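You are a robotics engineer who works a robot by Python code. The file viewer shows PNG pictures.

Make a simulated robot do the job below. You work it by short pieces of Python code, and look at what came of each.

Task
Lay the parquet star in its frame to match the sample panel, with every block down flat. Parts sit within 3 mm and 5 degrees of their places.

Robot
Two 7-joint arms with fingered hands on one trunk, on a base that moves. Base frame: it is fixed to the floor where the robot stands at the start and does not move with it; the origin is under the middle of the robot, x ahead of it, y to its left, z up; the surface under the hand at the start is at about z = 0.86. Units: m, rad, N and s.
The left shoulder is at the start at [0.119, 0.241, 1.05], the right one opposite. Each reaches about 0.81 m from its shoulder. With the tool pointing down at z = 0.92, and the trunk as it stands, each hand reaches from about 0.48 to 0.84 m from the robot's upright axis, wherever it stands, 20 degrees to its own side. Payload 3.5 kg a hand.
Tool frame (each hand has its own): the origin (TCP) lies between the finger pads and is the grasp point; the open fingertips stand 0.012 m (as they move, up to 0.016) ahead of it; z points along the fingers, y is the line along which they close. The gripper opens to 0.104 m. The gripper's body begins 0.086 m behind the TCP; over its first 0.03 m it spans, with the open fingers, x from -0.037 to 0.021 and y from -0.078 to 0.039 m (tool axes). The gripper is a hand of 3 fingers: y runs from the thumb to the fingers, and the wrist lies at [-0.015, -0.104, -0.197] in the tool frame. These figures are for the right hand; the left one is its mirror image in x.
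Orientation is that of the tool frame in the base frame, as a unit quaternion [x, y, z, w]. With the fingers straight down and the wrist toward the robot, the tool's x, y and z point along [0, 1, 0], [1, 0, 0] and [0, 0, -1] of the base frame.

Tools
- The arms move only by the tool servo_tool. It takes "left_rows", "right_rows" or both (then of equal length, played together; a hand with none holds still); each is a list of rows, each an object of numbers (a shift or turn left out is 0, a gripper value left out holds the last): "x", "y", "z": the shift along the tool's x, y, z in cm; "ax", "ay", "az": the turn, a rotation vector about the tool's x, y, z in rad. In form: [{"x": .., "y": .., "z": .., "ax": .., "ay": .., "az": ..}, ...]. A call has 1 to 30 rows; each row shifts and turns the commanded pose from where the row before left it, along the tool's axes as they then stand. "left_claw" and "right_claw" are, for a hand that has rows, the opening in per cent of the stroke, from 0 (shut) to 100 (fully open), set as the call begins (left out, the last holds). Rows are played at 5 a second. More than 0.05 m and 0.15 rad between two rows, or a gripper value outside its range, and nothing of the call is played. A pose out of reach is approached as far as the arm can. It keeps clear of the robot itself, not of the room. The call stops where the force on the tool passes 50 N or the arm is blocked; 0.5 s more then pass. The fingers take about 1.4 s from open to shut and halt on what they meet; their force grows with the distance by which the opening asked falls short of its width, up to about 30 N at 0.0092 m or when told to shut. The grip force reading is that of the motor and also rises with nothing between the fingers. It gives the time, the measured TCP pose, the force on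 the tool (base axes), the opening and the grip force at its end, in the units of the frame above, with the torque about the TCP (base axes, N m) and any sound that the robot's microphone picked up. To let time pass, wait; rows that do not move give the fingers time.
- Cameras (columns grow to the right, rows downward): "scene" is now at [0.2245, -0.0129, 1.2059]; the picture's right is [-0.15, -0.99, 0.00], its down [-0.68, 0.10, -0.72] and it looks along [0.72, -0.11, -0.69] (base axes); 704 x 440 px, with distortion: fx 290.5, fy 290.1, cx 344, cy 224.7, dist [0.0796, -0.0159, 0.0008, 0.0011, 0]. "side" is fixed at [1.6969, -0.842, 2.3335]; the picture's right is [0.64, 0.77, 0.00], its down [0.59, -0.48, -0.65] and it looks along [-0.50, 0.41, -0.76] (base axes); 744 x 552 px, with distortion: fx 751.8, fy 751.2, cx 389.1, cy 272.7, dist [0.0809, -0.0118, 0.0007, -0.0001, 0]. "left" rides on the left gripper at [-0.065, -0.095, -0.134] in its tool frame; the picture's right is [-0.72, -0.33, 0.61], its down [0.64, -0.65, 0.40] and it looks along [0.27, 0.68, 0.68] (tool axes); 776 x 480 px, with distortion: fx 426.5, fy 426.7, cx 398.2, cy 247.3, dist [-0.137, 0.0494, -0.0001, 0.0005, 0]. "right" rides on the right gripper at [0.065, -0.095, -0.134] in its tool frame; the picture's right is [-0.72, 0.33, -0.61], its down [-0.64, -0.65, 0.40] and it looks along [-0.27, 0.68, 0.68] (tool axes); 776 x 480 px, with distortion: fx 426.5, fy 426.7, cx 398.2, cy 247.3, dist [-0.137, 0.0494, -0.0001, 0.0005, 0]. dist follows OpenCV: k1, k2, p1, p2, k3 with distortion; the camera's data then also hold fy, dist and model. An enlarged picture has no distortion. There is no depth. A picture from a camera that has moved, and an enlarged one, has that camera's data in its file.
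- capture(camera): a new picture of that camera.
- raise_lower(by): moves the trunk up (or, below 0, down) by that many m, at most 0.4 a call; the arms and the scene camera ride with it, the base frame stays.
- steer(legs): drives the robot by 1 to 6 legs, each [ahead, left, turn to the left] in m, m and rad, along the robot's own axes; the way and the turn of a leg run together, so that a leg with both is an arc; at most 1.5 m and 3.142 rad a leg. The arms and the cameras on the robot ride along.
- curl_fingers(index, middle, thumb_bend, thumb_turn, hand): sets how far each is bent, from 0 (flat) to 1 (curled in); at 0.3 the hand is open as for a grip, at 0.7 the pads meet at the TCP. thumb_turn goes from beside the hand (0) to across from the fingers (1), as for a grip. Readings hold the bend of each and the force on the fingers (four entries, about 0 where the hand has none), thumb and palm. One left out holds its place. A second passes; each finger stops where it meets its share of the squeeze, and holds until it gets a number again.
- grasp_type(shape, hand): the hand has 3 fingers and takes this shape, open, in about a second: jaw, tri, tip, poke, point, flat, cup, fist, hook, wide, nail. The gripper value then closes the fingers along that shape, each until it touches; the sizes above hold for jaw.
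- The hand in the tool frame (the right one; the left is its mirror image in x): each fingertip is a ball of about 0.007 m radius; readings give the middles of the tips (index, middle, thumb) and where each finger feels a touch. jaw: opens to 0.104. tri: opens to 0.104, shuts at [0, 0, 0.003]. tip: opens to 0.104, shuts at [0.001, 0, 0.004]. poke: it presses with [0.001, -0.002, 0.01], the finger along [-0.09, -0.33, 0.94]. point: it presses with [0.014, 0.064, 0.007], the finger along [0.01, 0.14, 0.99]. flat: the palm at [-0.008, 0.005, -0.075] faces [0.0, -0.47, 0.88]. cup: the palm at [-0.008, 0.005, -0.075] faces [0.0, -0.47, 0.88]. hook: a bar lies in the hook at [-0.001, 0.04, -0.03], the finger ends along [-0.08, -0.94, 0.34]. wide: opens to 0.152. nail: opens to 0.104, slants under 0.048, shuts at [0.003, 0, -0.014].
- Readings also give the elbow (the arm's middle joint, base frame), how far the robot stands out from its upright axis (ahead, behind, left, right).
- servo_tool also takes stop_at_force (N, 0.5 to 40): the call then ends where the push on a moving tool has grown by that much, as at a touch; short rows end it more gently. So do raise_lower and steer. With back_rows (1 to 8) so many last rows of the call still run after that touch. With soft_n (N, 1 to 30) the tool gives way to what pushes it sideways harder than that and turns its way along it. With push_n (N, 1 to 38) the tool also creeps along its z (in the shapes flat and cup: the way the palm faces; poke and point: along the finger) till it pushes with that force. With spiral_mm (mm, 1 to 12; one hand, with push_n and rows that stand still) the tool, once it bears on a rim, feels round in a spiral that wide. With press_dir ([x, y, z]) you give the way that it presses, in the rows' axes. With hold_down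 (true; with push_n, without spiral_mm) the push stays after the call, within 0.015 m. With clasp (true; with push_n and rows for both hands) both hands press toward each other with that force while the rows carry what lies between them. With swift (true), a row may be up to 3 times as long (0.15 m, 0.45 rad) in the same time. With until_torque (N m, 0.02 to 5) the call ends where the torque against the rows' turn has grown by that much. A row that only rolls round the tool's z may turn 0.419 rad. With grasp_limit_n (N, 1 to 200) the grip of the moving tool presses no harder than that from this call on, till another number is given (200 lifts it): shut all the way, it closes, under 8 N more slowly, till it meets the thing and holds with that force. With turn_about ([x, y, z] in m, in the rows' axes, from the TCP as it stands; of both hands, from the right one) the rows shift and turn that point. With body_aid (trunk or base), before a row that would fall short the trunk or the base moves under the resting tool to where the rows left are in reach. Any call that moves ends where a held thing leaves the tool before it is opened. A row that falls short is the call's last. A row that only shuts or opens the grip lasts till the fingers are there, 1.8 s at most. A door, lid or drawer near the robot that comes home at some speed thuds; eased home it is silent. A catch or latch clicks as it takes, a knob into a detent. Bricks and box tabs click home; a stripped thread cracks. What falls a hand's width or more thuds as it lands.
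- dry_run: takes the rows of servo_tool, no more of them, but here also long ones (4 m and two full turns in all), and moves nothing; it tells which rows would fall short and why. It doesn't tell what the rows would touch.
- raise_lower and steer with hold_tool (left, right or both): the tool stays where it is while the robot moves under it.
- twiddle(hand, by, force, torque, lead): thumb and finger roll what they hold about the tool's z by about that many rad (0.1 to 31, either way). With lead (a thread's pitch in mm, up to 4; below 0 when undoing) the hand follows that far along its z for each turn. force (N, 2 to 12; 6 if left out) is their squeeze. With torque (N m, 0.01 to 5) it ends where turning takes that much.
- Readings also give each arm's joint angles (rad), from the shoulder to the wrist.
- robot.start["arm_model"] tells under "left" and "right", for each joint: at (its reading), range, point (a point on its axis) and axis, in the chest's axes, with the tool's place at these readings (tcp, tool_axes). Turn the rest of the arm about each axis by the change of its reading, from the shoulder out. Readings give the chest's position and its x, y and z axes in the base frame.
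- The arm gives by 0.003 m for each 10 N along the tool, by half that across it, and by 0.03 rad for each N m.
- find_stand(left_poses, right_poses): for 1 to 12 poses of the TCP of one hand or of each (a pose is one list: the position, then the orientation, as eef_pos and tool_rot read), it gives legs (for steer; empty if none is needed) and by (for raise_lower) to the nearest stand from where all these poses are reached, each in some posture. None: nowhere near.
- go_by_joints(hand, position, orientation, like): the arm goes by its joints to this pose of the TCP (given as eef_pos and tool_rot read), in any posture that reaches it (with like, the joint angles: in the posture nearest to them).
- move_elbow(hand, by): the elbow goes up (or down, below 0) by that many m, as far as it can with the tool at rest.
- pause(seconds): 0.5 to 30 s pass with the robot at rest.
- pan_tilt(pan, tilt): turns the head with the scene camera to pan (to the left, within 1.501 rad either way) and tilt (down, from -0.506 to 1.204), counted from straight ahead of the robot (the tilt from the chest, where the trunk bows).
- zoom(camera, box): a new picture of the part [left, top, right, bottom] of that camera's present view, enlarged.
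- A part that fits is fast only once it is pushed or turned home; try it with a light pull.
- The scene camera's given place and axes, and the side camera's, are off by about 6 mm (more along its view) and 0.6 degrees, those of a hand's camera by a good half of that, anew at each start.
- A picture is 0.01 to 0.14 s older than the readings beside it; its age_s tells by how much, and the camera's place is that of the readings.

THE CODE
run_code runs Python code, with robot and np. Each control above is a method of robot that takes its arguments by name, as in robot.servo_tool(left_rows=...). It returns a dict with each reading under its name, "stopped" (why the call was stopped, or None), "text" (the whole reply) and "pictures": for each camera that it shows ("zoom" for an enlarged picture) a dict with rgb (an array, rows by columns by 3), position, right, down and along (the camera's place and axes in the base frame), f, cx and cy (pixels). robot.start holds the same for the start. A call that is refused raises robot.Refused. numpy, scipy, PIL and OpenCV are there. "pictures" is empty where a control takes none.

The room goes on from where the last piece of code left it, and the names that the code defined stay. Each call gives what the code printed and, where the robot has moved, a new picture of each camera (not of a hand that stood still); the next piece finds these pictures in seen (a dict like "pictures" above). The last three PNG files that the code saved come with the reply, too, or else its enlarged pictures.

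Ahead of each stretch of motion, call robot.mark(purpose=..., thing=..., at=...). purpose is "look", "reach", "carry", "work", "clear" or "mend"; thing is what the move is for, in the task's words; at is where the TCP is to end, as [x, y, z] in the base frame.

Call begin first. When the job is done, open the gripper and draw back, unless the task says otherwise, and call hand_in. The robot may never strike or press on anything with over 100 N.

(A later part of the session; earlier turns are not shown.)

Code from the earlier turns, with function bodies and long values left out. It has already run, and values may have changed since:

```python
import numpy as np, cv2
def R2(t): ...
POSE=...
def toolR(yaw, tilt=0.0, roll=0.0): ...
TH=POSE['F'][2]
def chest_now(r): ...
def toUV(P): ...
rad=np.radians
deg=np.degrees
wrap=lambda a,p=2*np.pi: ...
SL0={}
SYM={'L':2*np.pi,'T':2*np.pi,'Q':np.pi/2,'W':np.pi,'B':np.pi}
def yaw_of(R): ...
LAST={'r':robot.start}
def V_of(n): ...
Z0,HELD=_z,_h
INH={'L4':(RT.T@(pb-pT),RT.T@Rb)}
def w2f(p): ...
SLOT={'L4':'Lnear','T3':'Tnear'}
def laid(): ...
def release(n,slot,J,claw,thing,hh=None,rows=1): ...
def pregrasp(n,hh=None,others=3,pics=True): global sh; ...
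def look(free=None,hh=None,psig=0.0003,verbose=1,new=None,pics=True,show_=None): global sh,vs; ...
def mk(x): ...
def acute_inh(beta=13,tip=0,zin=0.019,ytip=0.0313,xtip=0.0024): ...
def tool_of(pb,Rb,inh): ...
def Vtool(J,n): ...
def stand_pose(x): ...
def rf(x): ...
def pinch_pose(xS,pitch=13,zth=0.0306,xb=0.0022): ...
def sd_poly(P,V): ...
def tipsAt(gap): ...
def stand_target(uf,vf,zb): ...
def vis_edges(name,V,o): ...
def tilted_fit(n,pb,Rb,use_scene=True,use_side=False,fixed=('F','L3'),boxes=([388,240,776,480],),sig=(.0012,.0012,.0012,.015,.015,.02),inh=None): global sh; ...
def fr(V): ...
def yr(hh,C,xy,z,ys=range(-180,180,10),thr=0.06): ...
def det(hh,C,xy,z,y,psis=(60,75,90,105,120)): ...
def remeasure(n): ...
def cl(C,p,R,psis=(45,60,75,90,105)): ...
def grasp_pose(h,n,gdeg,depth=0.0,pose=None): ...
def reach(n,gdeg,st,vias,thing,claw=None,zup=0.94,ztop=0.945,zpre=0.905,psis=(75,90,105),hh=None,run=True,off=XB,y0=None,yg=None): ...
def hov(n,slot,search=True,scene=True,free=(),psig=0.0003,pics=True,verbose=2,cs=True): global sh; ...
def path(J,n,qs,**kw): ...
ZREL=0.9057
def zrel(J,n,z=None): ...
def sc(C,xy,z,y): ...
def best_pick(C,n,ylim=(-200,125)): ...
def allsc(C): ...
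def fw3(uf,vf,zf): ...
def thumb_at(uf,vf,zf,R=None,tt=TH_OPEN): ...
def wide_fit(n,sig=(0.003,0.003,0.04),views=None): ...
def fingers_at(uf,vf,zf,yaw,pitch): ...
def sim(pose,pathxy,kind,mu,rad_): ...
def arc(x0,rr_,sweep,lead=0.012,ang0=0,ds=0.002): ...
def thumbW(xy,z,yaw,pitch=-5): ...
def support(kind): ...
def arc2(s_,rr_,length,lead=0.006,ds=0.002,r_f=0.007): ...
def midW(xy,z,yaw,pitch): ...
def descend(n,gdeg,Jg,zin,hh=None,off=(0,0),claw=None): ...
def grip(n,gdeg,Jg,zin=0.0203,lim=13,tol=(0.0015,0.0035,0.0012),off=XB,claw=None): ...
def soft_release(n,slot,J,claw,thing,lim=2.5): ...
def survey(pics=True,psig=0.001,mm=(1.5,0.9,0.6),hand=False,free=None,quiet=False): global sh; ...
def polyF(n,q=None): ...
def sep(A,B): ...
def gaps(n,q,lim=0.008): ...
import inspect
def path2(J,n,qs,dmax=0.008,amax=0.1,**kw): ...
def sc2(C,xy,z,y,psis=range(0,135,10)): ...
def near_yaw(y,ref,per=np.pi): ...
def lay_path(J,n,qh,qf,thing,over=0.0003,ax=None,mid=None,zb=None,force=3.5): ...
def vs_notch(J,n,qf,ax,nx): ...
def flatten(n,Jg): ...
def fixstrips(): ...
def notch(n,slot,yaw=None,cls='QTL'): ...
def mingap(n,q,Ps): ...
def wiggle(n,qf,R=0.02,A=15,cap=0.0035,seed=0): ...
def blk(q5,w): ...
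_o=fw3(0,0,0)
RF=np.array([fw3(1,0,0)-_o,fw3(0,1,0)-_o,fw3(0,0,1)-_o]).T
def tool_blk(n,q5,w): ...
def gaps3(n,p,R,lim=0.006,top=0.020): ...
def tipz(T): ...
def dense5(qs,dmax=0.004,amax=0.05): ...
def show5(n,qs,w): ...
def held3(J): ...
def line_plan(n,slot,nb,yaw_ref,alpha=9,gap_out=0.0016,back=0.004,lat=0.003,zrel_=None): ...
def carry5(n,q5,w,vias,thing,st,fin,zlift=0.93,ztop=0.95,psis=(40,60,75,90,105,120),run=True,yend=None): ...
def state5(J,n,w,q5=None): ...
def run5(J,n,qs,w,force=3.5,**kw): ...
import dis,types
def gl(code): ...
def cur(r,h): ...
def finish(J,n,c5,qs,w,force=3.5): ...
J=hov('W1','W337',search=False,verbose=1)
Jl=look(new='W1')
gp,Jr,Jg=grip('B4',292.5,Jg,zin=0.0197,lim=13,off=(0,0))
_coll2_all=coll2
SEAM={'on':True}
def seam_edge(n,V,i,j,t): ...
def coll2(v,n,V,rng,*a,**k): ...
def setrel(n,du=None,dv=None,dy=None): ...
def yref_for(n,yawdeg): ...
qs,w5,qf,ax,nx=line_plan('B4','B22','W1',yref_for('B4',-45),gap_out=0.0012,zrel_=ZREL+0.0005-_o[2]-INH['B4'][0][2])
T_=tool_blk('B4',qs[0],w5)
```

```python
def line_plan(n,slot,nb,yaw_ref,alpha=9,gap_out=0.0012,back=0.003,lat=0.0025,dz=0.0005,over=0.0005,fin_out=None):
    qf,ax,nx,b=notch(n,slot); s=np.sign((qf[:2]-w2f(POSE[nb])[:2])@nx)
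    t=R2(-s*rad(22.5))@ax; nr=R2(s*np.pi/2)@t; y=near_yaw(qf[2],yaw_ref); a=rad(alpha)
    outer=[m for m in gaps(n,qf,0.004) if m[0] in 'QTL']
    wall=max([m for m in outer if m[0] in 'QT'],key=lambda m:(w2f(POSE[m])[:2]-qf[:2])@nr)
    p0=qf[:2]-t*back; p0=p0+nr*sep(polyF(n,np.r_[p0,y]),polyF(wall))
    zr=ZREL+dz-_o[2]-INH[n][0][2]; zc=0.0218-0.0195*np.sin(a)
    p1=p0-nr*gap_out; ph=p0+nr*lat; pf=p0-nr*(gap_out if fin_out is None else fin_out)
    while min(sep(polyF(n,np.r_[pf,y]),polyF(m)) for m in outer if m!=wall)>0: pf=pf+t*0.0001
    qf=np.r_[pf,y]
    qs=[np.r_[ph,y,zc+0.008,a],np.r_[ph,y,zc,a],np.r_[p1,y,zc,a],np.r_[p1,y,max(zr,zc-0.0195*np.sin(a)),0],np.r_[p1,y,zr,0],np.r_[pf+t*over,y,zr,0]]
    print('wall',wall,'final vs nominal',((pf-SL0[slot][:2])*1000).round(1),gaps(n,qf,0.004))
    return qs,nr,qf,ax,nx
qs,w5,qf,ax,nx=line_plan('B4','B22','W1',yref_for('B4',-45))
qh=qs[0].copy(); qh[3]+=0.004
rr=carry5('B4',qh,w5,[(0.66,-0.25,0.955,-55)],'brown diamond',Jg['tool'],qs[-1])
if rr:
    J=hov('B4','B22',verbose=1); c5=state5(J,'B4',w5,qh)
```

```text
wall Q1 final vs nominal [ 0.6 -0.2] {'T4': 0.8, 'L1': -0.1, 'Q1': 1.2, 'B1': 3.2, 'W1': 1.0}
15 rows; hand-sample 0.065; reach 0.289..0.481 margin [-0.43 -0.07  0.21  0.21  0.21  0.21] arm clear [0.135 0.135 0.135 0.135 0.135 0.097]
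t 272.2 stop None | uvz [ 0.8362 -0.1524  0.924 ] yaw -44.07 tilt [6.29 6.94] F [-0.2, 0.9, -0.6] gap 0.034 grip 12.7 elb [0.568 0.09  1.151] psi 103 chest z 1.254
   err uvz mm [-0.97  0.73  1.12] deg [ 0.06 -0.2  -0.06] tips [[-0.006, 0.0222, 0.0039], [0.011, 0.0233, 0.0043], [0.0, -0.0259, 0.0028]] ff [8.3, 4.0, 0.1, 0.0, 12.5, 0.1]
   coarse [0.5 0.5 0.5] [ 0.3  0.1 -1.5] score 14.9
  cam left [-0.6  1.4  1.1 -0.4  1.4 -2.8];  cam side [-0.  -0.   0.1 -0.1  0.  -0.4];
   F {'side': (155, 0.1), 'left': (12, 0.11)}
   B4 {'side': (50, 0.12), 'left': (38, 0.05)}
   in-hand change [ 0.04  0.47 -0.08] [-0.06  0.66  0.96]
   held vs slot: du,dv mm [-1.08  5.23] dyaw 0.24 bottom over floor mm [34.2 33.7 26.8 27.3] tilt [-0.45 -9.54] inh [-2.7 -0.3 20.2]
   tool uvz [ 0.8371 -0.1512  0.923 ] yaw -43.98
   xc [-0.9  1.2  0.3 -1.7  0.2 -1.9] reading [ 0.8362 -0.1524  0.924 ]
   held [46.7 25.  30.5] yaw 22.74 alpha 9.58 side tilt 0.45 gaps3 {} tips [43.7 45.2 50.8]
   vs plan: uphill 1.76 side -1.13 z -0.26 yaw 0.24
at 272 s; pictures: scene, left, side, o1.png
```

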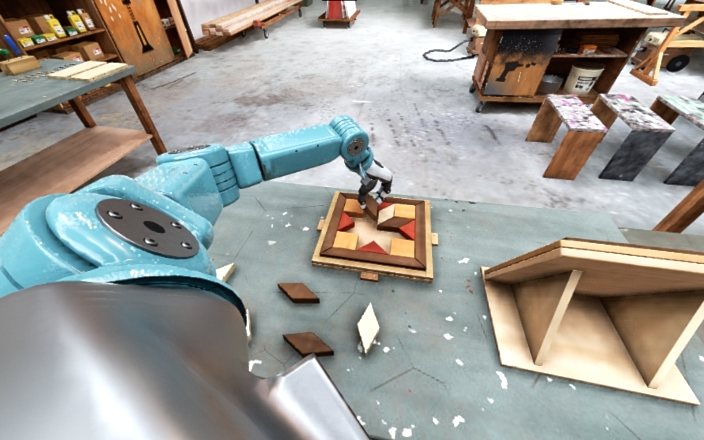

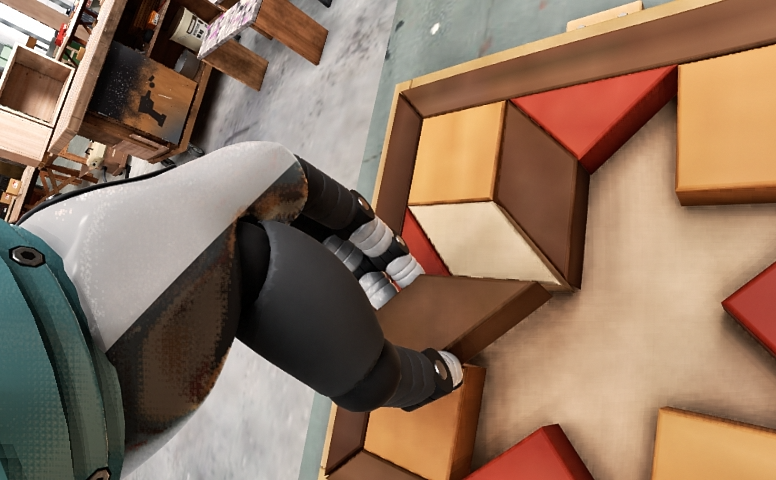

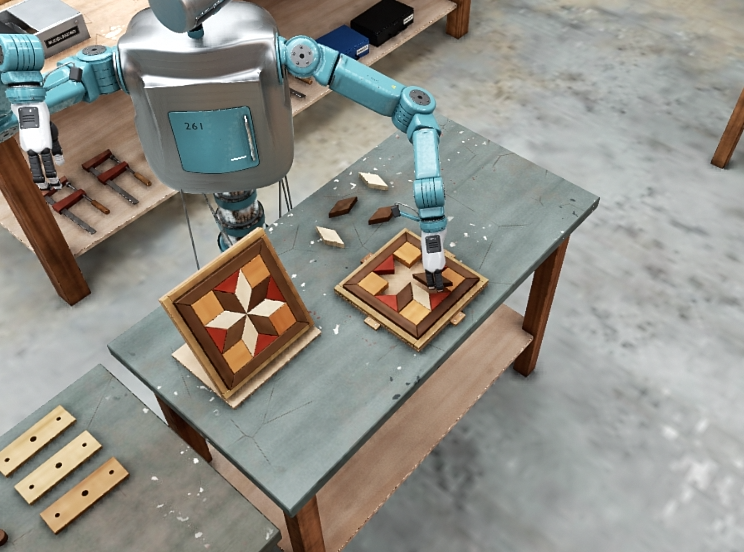

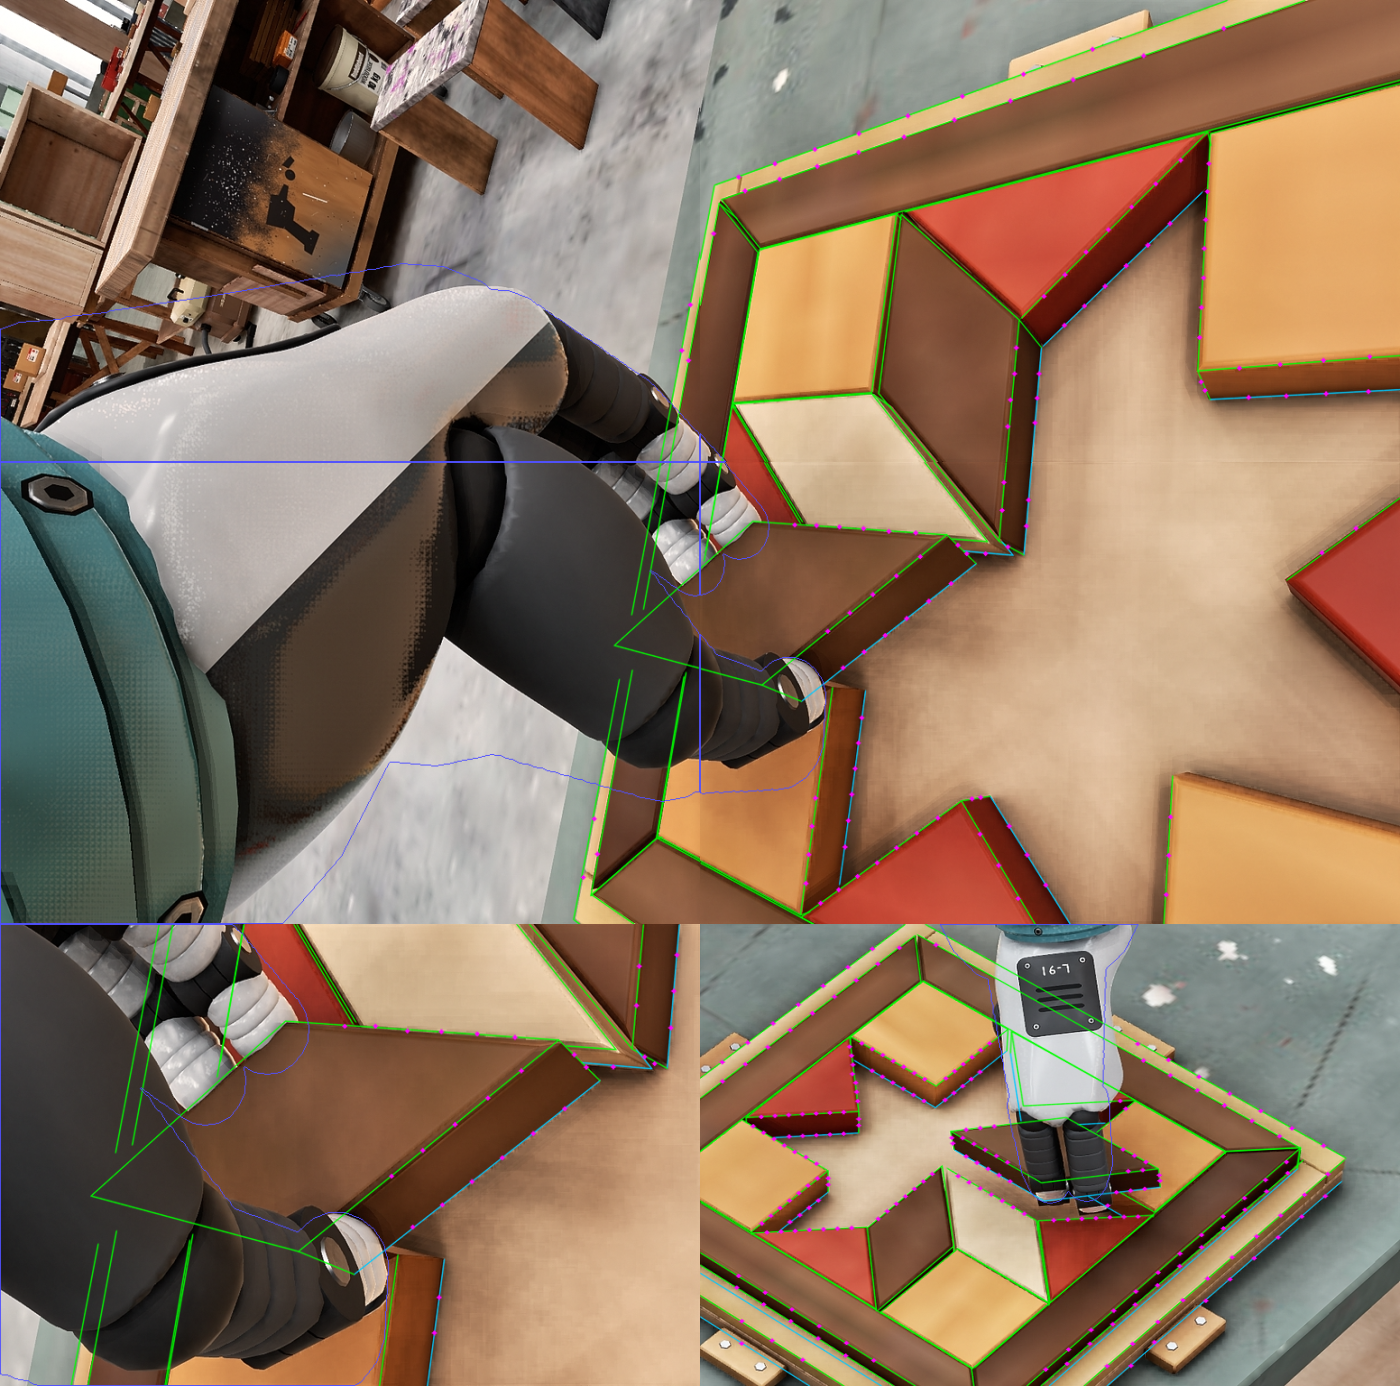

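```python
qs,w5,qf,ax,nx=line_plan('B4','B22','W1',c5[2],gap_out=0.0014,fin_out=0.0012)
rr=run5(J,'B4',qs[:3],w5)
J=hov('B4','B22',search=False,verbose=1); c5=state5(J,'B4',w5,qs[2])
print('flat gaps',gaps('B4',c5[:3],0.005))
```

```text
wall Q1 final vs nominal [ 0.6 -0.2] {'T4': 0.8, 'L1': -0.1, 'Q1': 1.2, 'B1': 3.2, 'W1': 1.0}
t 273.5 stop None | uvz [ 0.8355 -0.1584  0.9121] yaw -44.61 tilt [6.23 5.93] F [-0.3, 0.8, -0.3] gap 0.034 grip 13.2 elb [0.565 0.081 1.145] psi 104 chest z 1.2539
   err uvz mm [-0.65 -1.71  0.77] deg [-0.08 -0.01 -0.03] tips [[-0.006, 0.0222, 0.0039], [0.011, 0.0233, 0.0043], [0.0, -0.0259, 0.0028]] ff [8.2, 4.0, 0.1, 0.0, 12.2, 0.1]
  cam left [-0.3  1.6 -0.   2.   2.1 -2.9];  cam side [-0.  -0.   0.1 -0.1  0.  -0.4];
   F {'side': (160, 0.11), 'left': (12, 0.09)}
   B4 {'side': (35, 0.19), 'left': (38, 0.07)}
   in-hand change [0.12 0.2  0.14] [-0.7  -0.45  0.04]
   held vs slot: du,dv mm [-2.8  -1.16] dyaw -0.26 bottom over floor mm [21.7 21.6 16.3 16.3] tilt [-0.05 -7.88] inh [-2.6 -0.2 20.4]
   tool uvz [ 0.8354 -0.1572  0.9117] yaw -44.62
   xc [-0.4  0.8 -1.1 -1.6  0.3 -1.5] reading [ 0.8355 -0.1584  0.9121]
   held [45.  18.6 19. ] yaw 22.24 alpha 7.91 side tilt 0.05 gaps3 {'T4': 2.3, 'B1': 0.4, 'W1': -0.3} tips [32.5 33.7 39.4]
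   vs plan: uphill -0.73 side 0.59 z 0.22 yaw -0.26
flat gaps {'T4': 2.3, 'L1': 3.2, 'Q1': 2.1, 'B1': 0.9, 'W1': 0.0}
at 273 s; pictures: scene, left, side, o1.png
```

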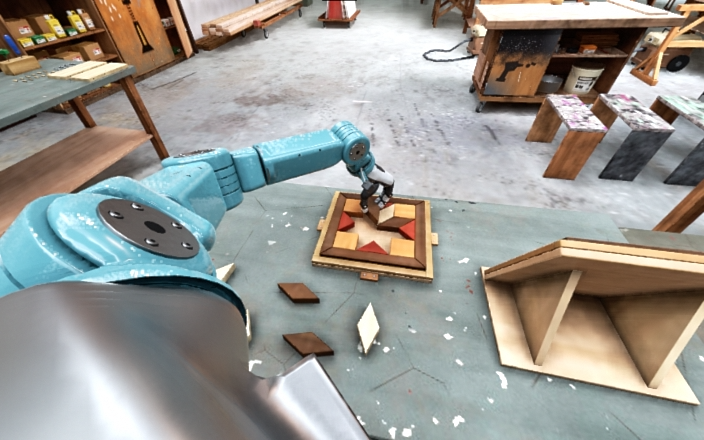

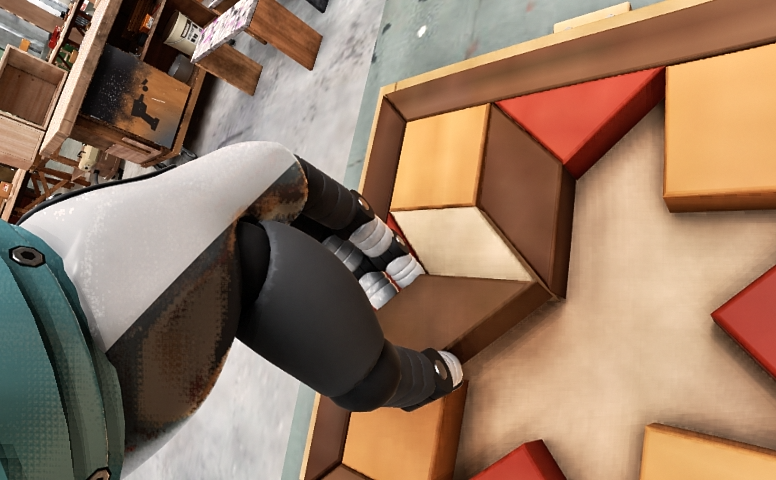

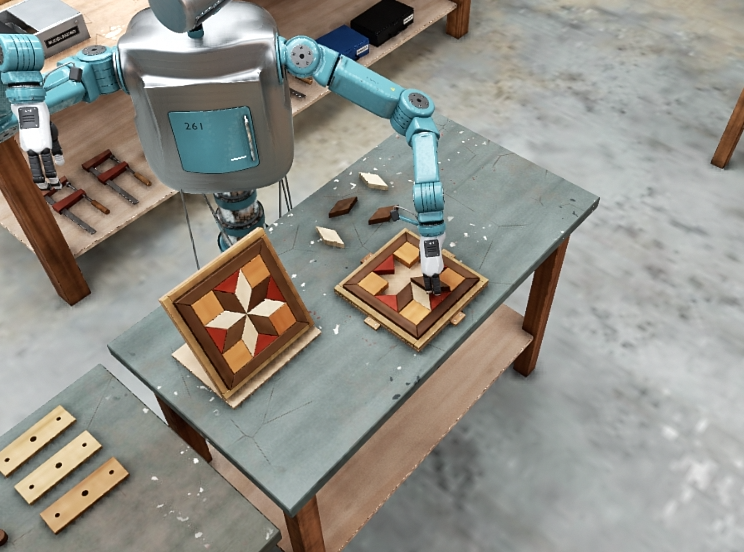

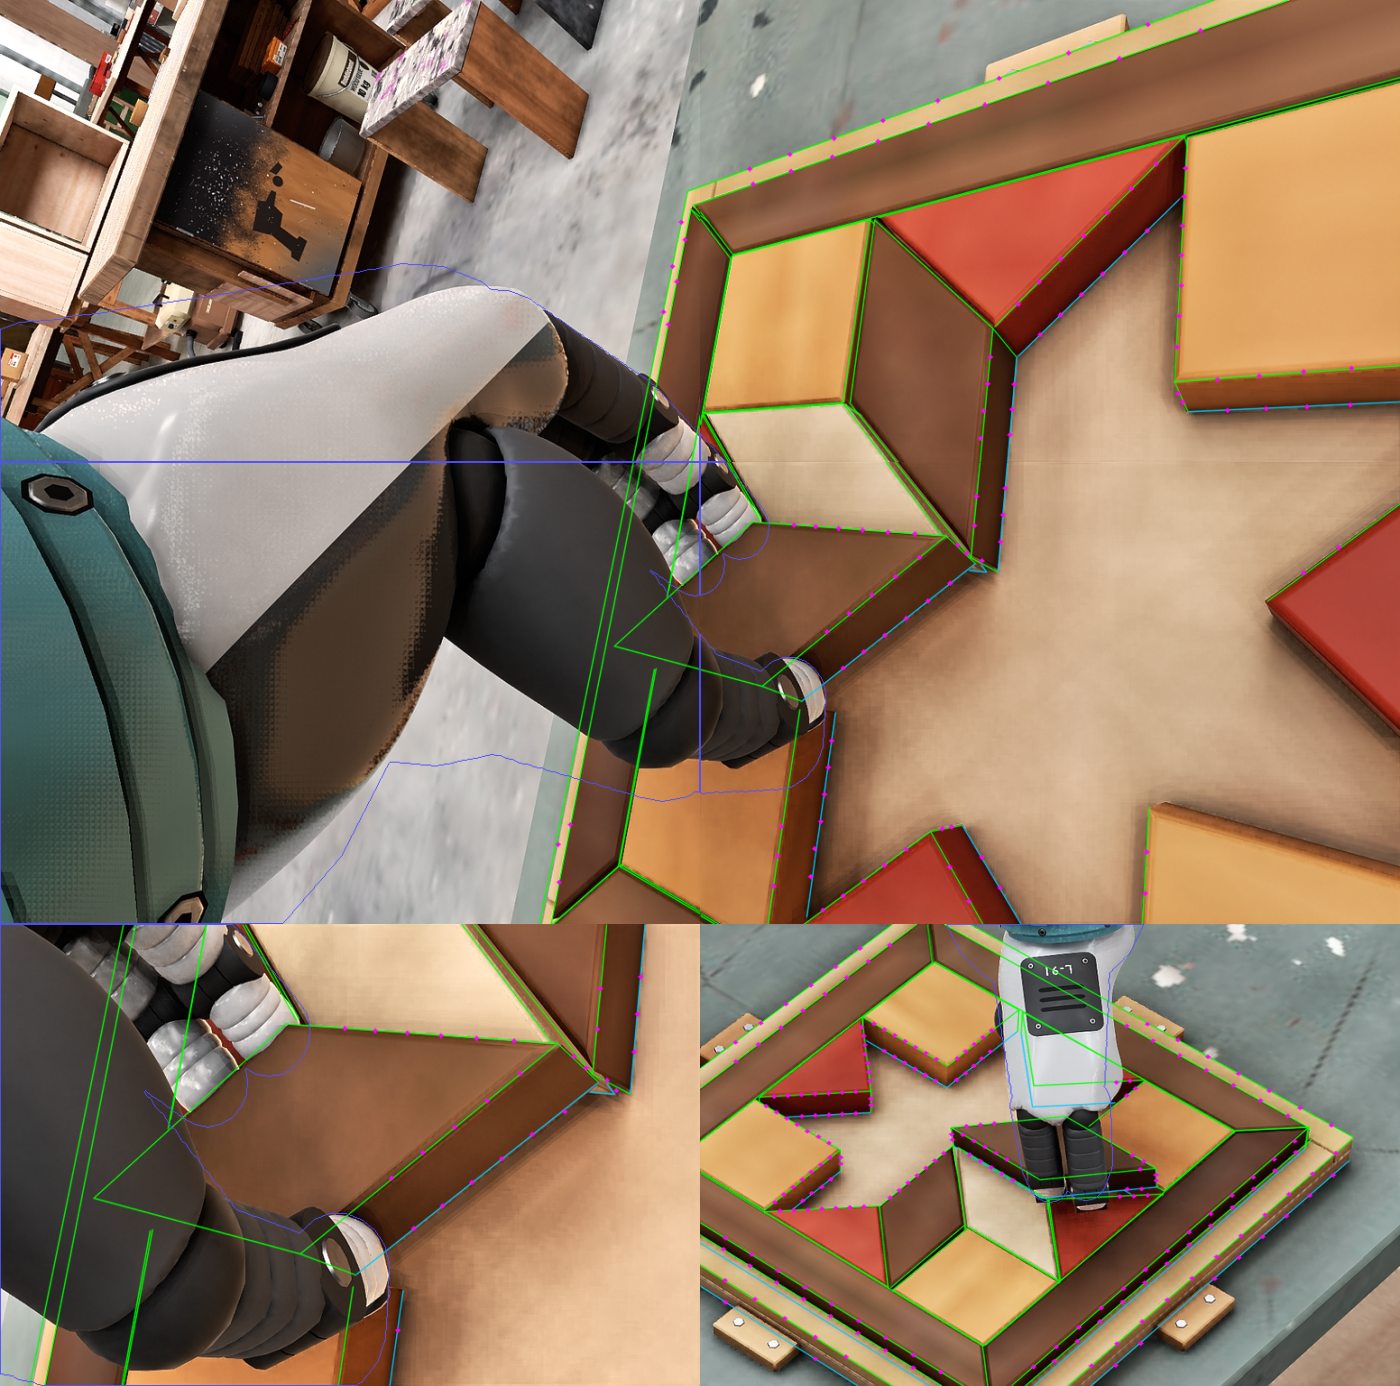

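```python
def settle(n,slot,nb,thing,c5,**kw):
    global J,qs,w5,qf,ax,nx
    qs,w5,qf,ax,nx=line_plan(n,slot,nb,c5[2],**kw)
    rr=finish(J,n,c5,qs,w5)
    J=hov(n,slot,search=False,verbose=1); c=state5(J,n,w5,qs[-1]); e=vs_notch(J,n,qf,ax,nx)
    return (not rr['stopped']) and abs(e[0])<1.6 and abs(e[1])<1.3 and abs(e[2])<1.3 and c[3]<0.0162 and abs(c[4])<rad(2.2),c
def let_down(n,slot,thing,others=()):
    global Jl
    release(n,slot,J,50,thing); HELD.pop(n,None)
    wide_fit(n,(0.001,0.001,0.012)); Jl=look(new=n)
ok,c5=settle('B4','B22','W1','brown diamond',c5,gap_out=0.0014,fin_out=0.0012)
print(ok)
if ok: let_down('B4','B22','brown diamond')
```

```text
wall Q1 final vs nominal [ 0.6 -0.2] {'T4': 0.8, 'L1': -0.1, 'Q1': 1.2, 'B1': 3.2, 'W1': 1.0}
t 274.8 stop None | uvz [ 0.8397 -0.1533  0.906 ] yaw -44.86 tilt [0.77 0.49] F [0.9, 0.0, 0.2] gap 0.034 grip 12.8 elb [0.56  0.098 1.144] psi 102 chest z 1.2539
   err uvz mm [ 0.42  0.2  -0.2 ] deg [ 0.43 -0.15  0.02] tips [[-0.006, 0.0222, 0.0039], [0.011, 0.0233, 0.0043], [0.0, -0.0259, 0.0028]] ff [8.3, 4.1, 0.1, 0.0, 12.5, 0.1]
  cam left [-0.2 -0.2 -0.6  0.2  3.2 -0.2];  cam side [-0.  -0.   0.1 -0.1  0.  -0.4];
   F {'side': (158, 0.11), 'left': (13, 0.12)}
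   B4 {'side': (33, 0.11), 'left': (38, 0.07)}
   in-hand change [ 0.06  0.07 -0.01] [-0.19 -0.    0.06]
   held vs slot: du,dv mm [ 0.96 -0.05] dyaw -0.11 bottom over floor mm [13.8 13.6 13.4 13.5] tilt [-0.18 -0.24] inh [-2.5 -0.1 20.4]
   tool uvz [ 0.8391 -0.1534  0.9063] yaw -44.93
   xc [ 0.2 -0.5 -1.3 -3.1 -1.5 -1.5] reading [ 0.8397 -0.1533  0.906 ]
   held [48.8 19.7 13.6] yaw 22.39 alpha 0.24 side tilt 0.18 gaps3 {'T4': 0.6, 'L1': -0.5, 'Q1': 1.0, 'B1': 3.6, 'W1': 1.1} tips [29.7 29.4 31.6]
   vs plan: uphill 0.18 side 0.12 z 0.06 yaw -0.11
   vs notch: along 0.42 across 0.02 yaw -0.11 {'T4': 0.6, 'L1': -0.5, 'Q1': 1.0, 'B1': 3.7, 'W1': 1.1}
True
  released t 276.2 None gap 0.0515 F [-0.4, -0.3, 0.9] ff [0.0, 0.0, 0.0, 0.0, 0.0, 0.1]
   wide fit [-1.4 -0.8] 1.9 score 63.8
  cam left [-0.3  0.  -0.6  0.7  3.5 -0.3];  cam side [-0.   0.  -0.  -0.   0.  -0.1];
   F {'side': (101, 0.1), 'left': (12, 0.05)}
L4 Lnear du,dv [-0.33 -0.86] dyaw 0.07
T3 Tnear du,dv [-0.35  1.1 ] dyaw 0.69
L2 Lleft du,dv [-0.74  0.02] dyaw 0.05
L3 Lright du,dv [ 0.04 -0.13] dyaw 0.04
T4 Tfar du,dv [ 0.4 -0.5] dyaw -0.02
Q4 Q225 du,dv [-0.5  -0.15] dyaw 0.35
Q3 Q135 du,dv [-0.72  0.25] dyaw 0.13
L1 Lfar du,dv [-0.11  0.95] dyaw 0.21
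T2 Tleft du,dv [0.39 0.38] dyaw 0.37
T1 Tright du,dv [-1.06 -0.29] dyaw 0.24
Q2 Q315 du,dv [ 0.48 -0.17] dyaw 0.14
Q1 Q45 du,dv [-0.57  0.29] dyaw -0.03
B1 B292 du,dv [-1.21 -0.74] dyaw 1.02
W1 W337 du,dv [ 0.5  -0.62] dyaw 0.30
B4 B22 du,dv [-0.5  -0.79] dyaw 0.34
at 276 s; pictures: scene, left, side, o1.png
```

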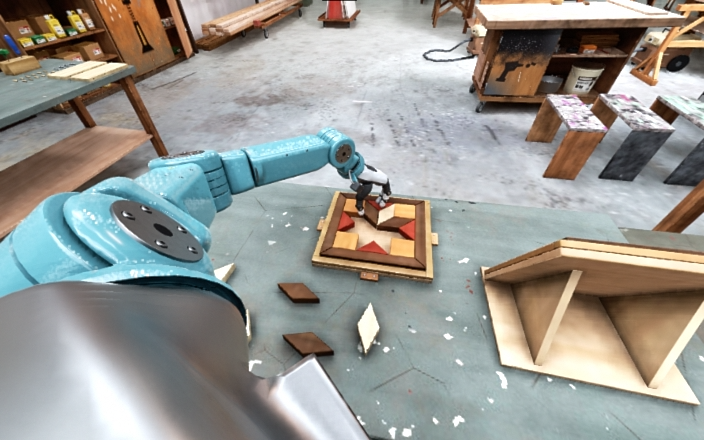

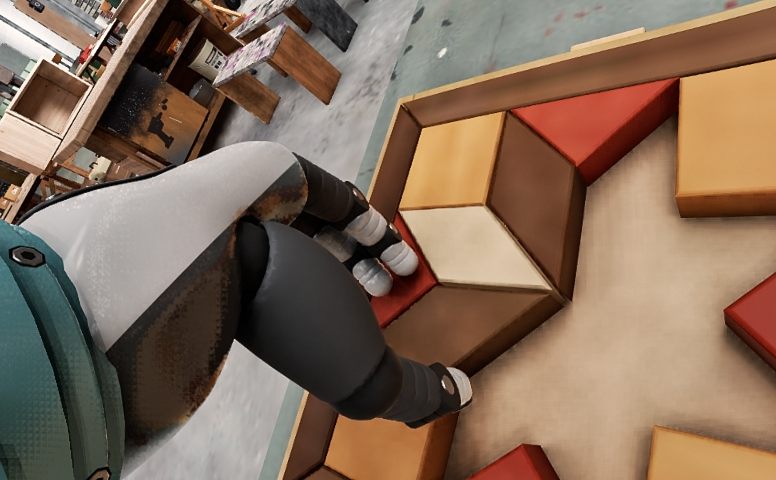

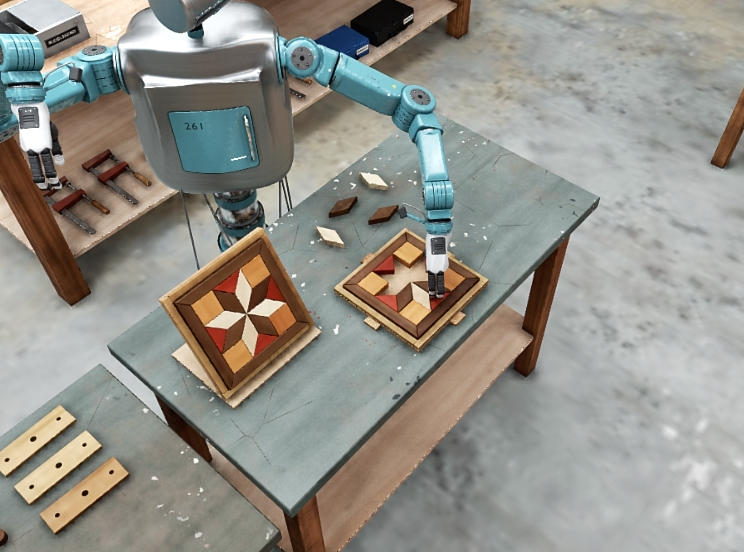

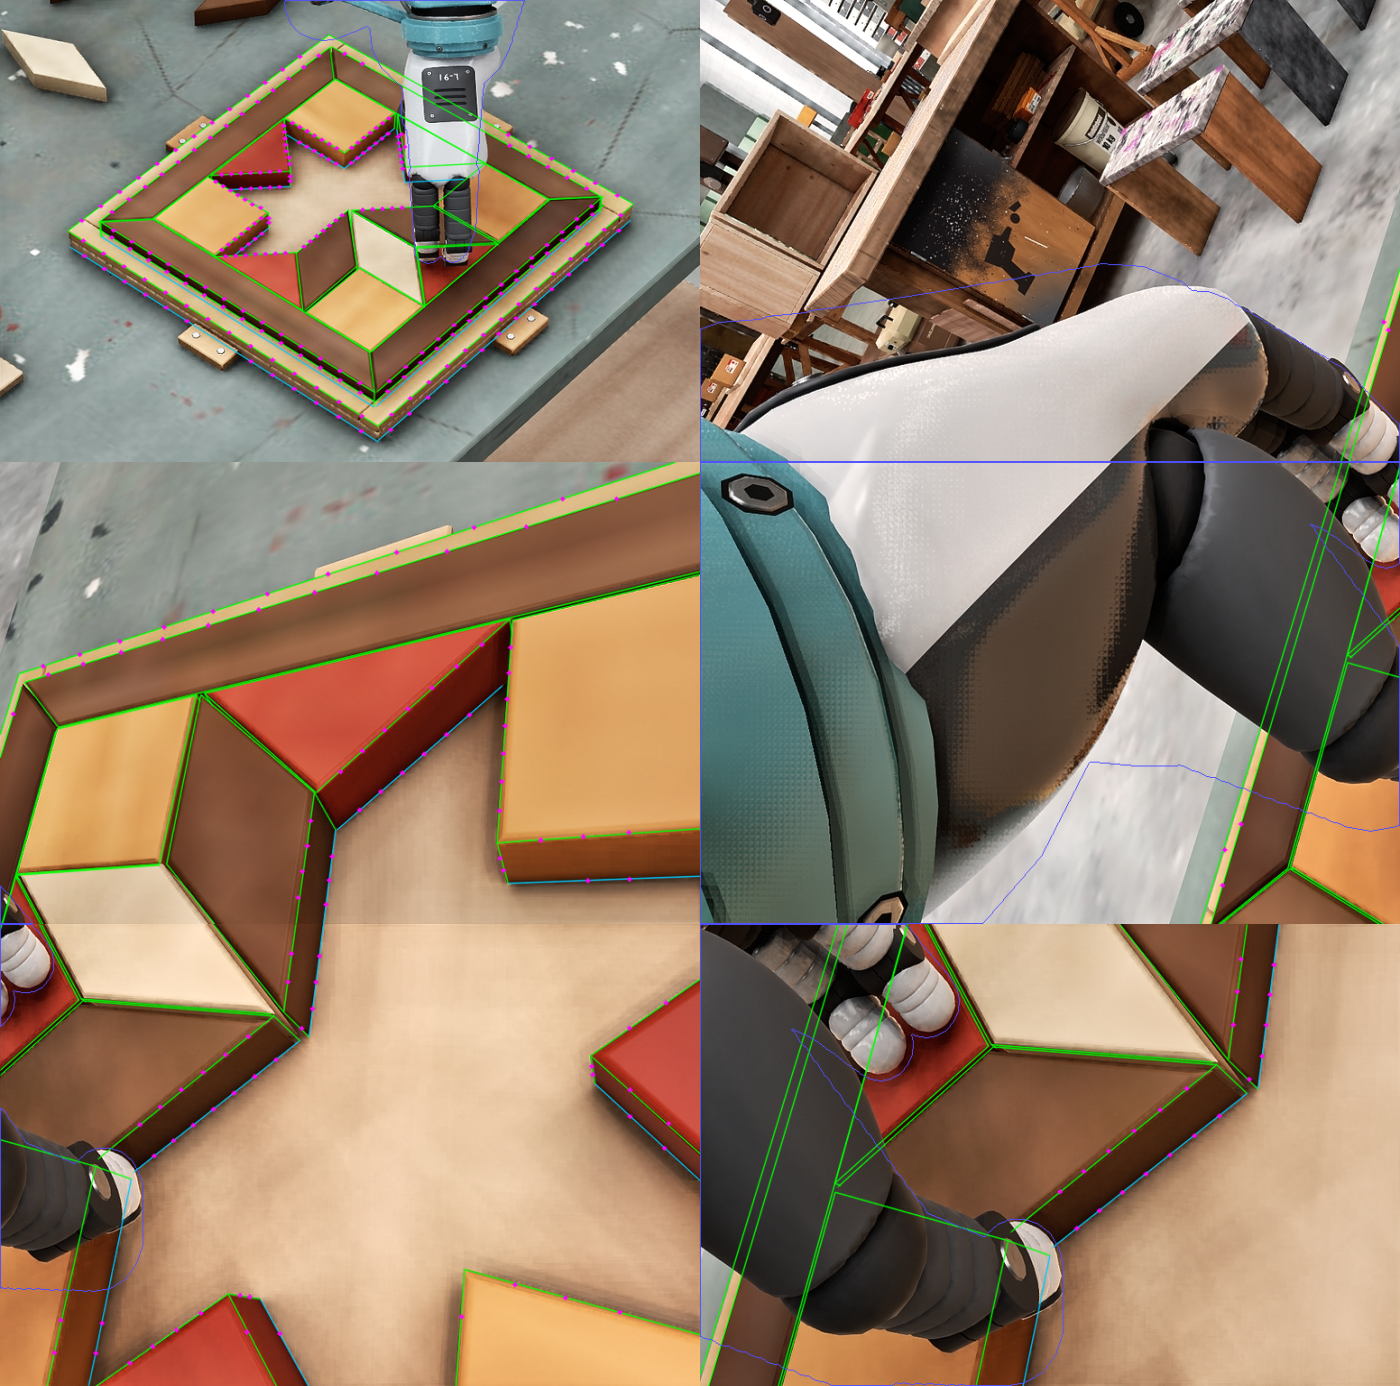

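```python
C=chest_now(LAST['r'])
for s_n,ys in (('W67',(-45,0)),('B112',(-135,45,0)),('W157',(-90,90,45,-135)),('W247',(-45,0)),('B202',(-45,135,90,-90))):
    for y_ in ys: print(s_n,y_,sc2(C,fw3(*SL0[s_n][:2],0)[:2],0.906,y_))
st=Jl['tool']
rr=reach('W3',247.5,st,[(0.64,-0.04,0.96,-78)],'cream diamond',claw=None,off=(0.0002,0),psis=(60,75,90,105,120))
if rr: Jg=pregrasp('W3')
```

```text
W67 -45 60:0.1 70:0.7 80:1.0 90:1.0 100:1.0 110:1.0 120:1.0 130:0.9 d0.46
W67 0 60:0.1 70:0.5 80:0.8 90:0.8 100:0.8 110:0.7 120:0.7 130:0.6 d0.43
B112 -135 50:0.1 60:0.3 70:0.5 80:0.5 90:0.4 100:0.4 110:0.3 120:0.3 130:0.2 d0.56
B112 45 60:0.2 70:0.5 80:0.4 90:0.3 100:0.2 110:0.2 120:0.1 130:0.1 d0.43
B112 0 70:0.5 80:0.6 90:0.6 100:0.6 110:0.6 120:0.6 130:0.6 d0.39
W157 -90 60:0.2 70:0.6 80:0.8 90:1.0 100:1.0 110:0.9 120:0.7 130:0.6 d0.47
W157 90 50:0.2 60:0.2 70:0.2 80:0.2 90:0.1 d0.50
W157 45 60:0.2 70:0.5 80:0.4 90:0.3 100:0.2 110:0.1 d0.42
W157 -135 50:0.1 60:0.3 70:0.5 80:0.6 90:0.5 100:0.5 110:0.4 120:0.3 130:0.2 d0.54
W247 -45 60:0.2 70:0.5 80:0.9 90:0.9 100:0.9 110:0.9 120:0.9 130:0.8 d0.43
W247 0 60:0.2 70:0.5 80:0.8 90:0.7 100:0.6 110:0.6 120:0.5 130:0.5 d0.42
B202 -45 70:0.5 80:0.7 90:0.7 100:0.7 110:0.7 120:0.7 130:0.7 d0.40
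B202 135  d0.57
B202 90 50:0.2 60:0.2 70:0.2 80:0.2 90:0.1 d0.51
B202 -90 60:0.2 70:0.6 80:0.8 90:1.0 100:1.0 110:0.9 120:0.8 130:0.7 d0.47
16 rows; hand-sample 0.280; reach 0.290..0.489 margin [-1.63 -0.73 -0.1   0.13  0.2 ] arm clear [0.3   0.263 0.211 0.155 0.103]
   grip yaw -106.3
t 279.9 stop None | uvz [0.4523 0.0477 0.9028] yaw -106.29 tilt [0.24 0.31] F [0.8, 0.0, -0.5] gap 0.0514 grip 0.1 elb [0.378 0.25  1.334] psi 39 chest z 1.2542
   err uvz mm [-1.07 -1.82 -2.16] deg [ 0.21 -0.33  0.05] tips [[-0.0058, 0.0327, 0.0035], [0.0105, 0.0329, 0.004], [-0.0005, -0.0338, 0.0028]] ff [0.0, 0.0, 0.0, 0.0, 0.1, 0.1]
  cam left [-1.6 -0.1 -1.6 -2.8  3.6 -0.4];
   W3 {'left': (25, 0.17)}
   W3 coarse [-0.8  0.8 -1.4 -1.   0.3  0.9] moved [-0.03 -0.02] 0.03 tool [0.4531 0.0487 0.9044] cam [0.4523 0.0477 0.9028] eef [0.4526 0.0496 0.9032]
at 280 s; pictures: scene, left, side, o1.png
```

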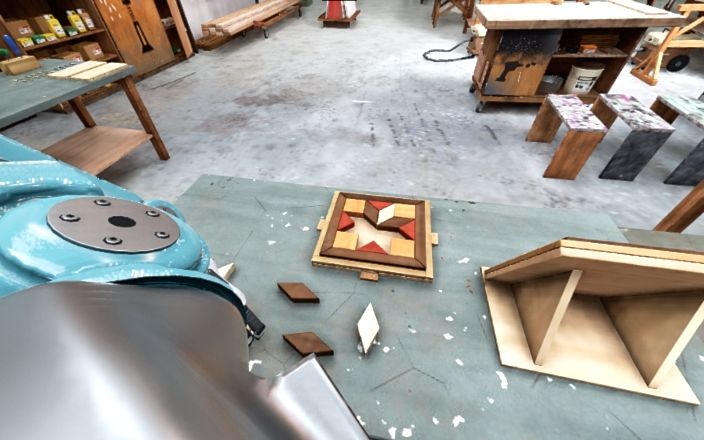

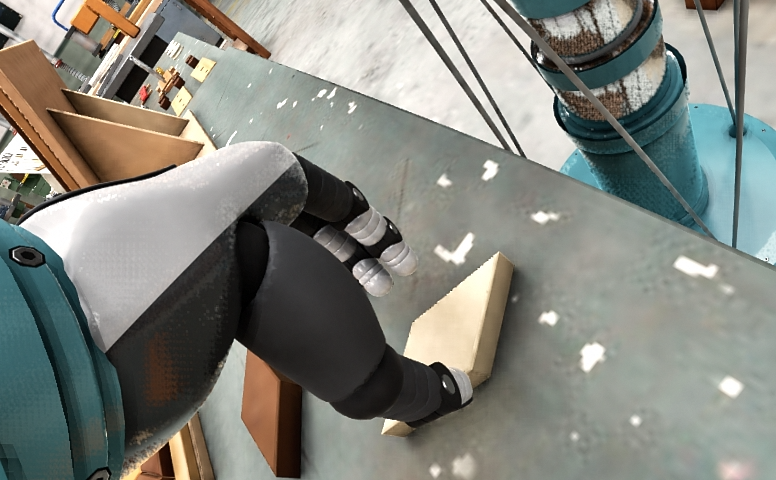

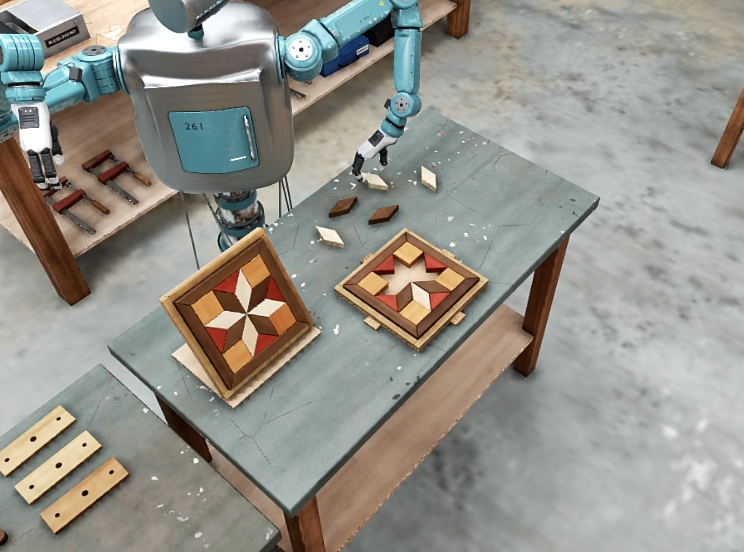

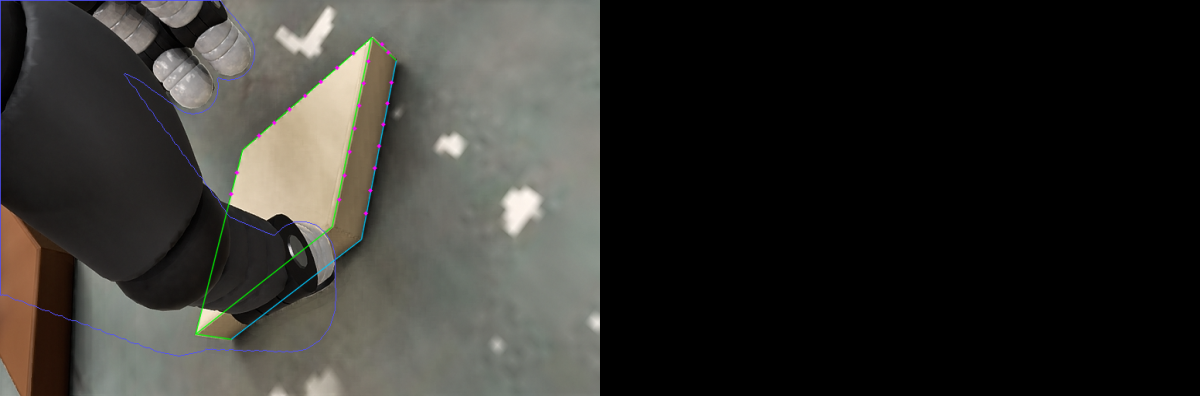

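```python
gp,Jr,Jg=grip('W3',247.5,Jg,zin=0.0197,lim=13,off=(0.0002,0),tol=(0.0011,0.0035,0.0012))
if Jg:
    flatten('W3',Jg)
    Js=survey(mm=(1.5,0.9,0.6),free=['T2','Q1','B4','B1','T1'],psig=0.0007,pics=False)
    qs,w5,qf,ax,nx=line_plan('W3','W67','B4',yref_for('W3',-45)); show5('W3',qs,w5)
```

```text
t 281.2 stop None | uvz [0.4521 0.0482 0.8789] yaw -106.17 tilt [-0.45  0.03] F [0.3, -0.2, 0.5] gap 0.0514 grip 0.2 elb [0.393 0.251 1.311] psi 38 chest z 1.2542
   err uvz mm [-1.27 -1.28 -1.14] deg [-0.45  0.02  0.13] tips [[-0.0058, 0.0327, 0.0035], [0.0105, 0.0329, 0.004], [-0.0005, -0.0338, 0.0028]] ff [0.1, 0.0, 0.1, 0.0, 0.0, 0.0]
   at grip: off in tool xyz mm [0.94 0.83 0.71] yaw 0.15
  closed t 282.6 gap 0.0352 grip 13.3 ff [7.6, 3.9, 0.0, 0.1, 11.5, 0.0] F [0.0, 0.2, 0.4] 
   tips [[-0.0056, 0.0223, 0.0042], [0.011, 0.0236, 0.0034], [-0.0003, -0.0261, 0.0033]] touch [[-0.0061, 0.0192, 0.0045], [0.0114, 0.0189, 0.0034], [-0.0002, -0.0208, 0.0035]]
   coarse [-0.9  3.9 -0.2] [-0.7  0.4  0. ] score 14.4
   in hand [ 4.   1.6 18.8] before 19.0 block z -0.2 tilt [-1.19  1.82]
  cam scene [-0.4  0.3  1.2  0.1 -0.6 -0.2];  cam side [-0.1  0.1 -0.1  0.   0.  -0.1];
   F {'scene': (130, 0.14), 'side': (220, 0.1)}
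L4 Lnear du,dv [-0.33 -0.86] dyaw 0.07
T3 Tnear du,dv [-0.35  1.1 ] dyaw 0.69
L2 Lleft du,dv [-0.74  0.02] dyaw 0.05
L3 Lright du,dv [ 0.04 -0.13] dyaw 0.04
T4 Tfar du,dv [ 0.4 -0.5] dyaw -0.02
Q4 Q225 du,dv [-0.5  -0.15] dyaw 0.35
Q3 Q135 du,dv [-0.72  0.25] dyaw 0.13
L1 Lfar du,dv [-0.11  0.95] dyaw 0.21
T2 Tleft du,dv [0.45 0.46] dyaw 0.46
T1 Tright du,dv [-1.05 -0.29] dyaw 0.23
Q2 Q315 du,dv [ 0.48 -0.17] dyaw 0.14
Q1 Q45 du,dv [-0.46  0.29] dyaw 0.38
B1 B292 du,dv [-1.26 -0.6 ] dyaw 0.93
W1 W337 du,dv [ 0.5  -0.62] dyaw 0.30
B4 B22 du,dv [-0.47 -0.82] dyaw 0.31
wall T2 final vs nominal [ 0.1 -0.7] {'L2': 1.9, 'T2': 1.2, 'Q1': -0.1, 'B1': 2.7, 'W1': 1.4, 'B4': 0.2}
  [16.  48.3 26.7] [67.5  9. ] {} tips [38.  38.7 46.2]
  [16.  48.3 22.7] [67.5  9. ] {'Q1': 4.4, 'B1': 3.6, 'W1': 5.3, 'B4': 4.1} tips [34.  34.7 42.2]
  [16.  48.3 18.7] [67.5  9. ] {'Q1': 3.9, 'B1': 3.0, 'W1': 4.6, 'B4': 3.5} tips [30.  30.7 38.2]
  [18.6 45.7 18.7] [67.5  9. ] {'Q1': 1.3, 'B1': 0.8, 'W1': 0.9, 'B4': -0.2} tips [30.  30.7 38.2]
  [18.6 45.7 18. ] [67.5  6.8] {'T2': 3.7, 'Q1': 1.2, 'B1': 0.8, 'W1': 1.0, 'B4': -0.1} tips [30.2 30.9 36.5]
  [18.6 45.7 17.2] [67.5  4.5] {'L2': 3.3, 'T2': 1.3, 'Q1': 1.2, 'B1': 0.8, 'W1': 1.1, 'B4': -0.0} tips [30.3 31.1 34.7]
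  [18.6 45.7 16.5] [67.5  2.2] {'L2': 3.2, 'T2': 1.2, 'Q1': 1.2, 'B1': 0.8, 'W1': 1.2, 'B4': 0.1} tips [30.3 31.2 32.9]
  [18.6 45.7 15.7] [67.5  0. ] {'L2': 3.2, 'T2': 1.2, 'Q1': 1.3, 'B1': 0.8, 'W1': 1.4, 'B4': 0.3} tips [30.4 31.3 31. ]
  [18.6 45.7 15.1] [67.5  0. ] {'L2': 3.2, 'T2': 1.2, 'Q1': 1.3, 'B1': 0.8, 'W1': 1.4, 'B4': 0.3} tips [29.8 30.7 30.4]
  [20.3 47.4 15.1] [67.5  0. ] {'L2': 1.5, 'T2': 1.2, 'Q1': -0.4, 'B1': 3.2, 'W1': 1.6, 'B4': 0.2} tips [29.8 30.7 30.4]
at 283 s; pictures: scene, left, side, o2.png
```

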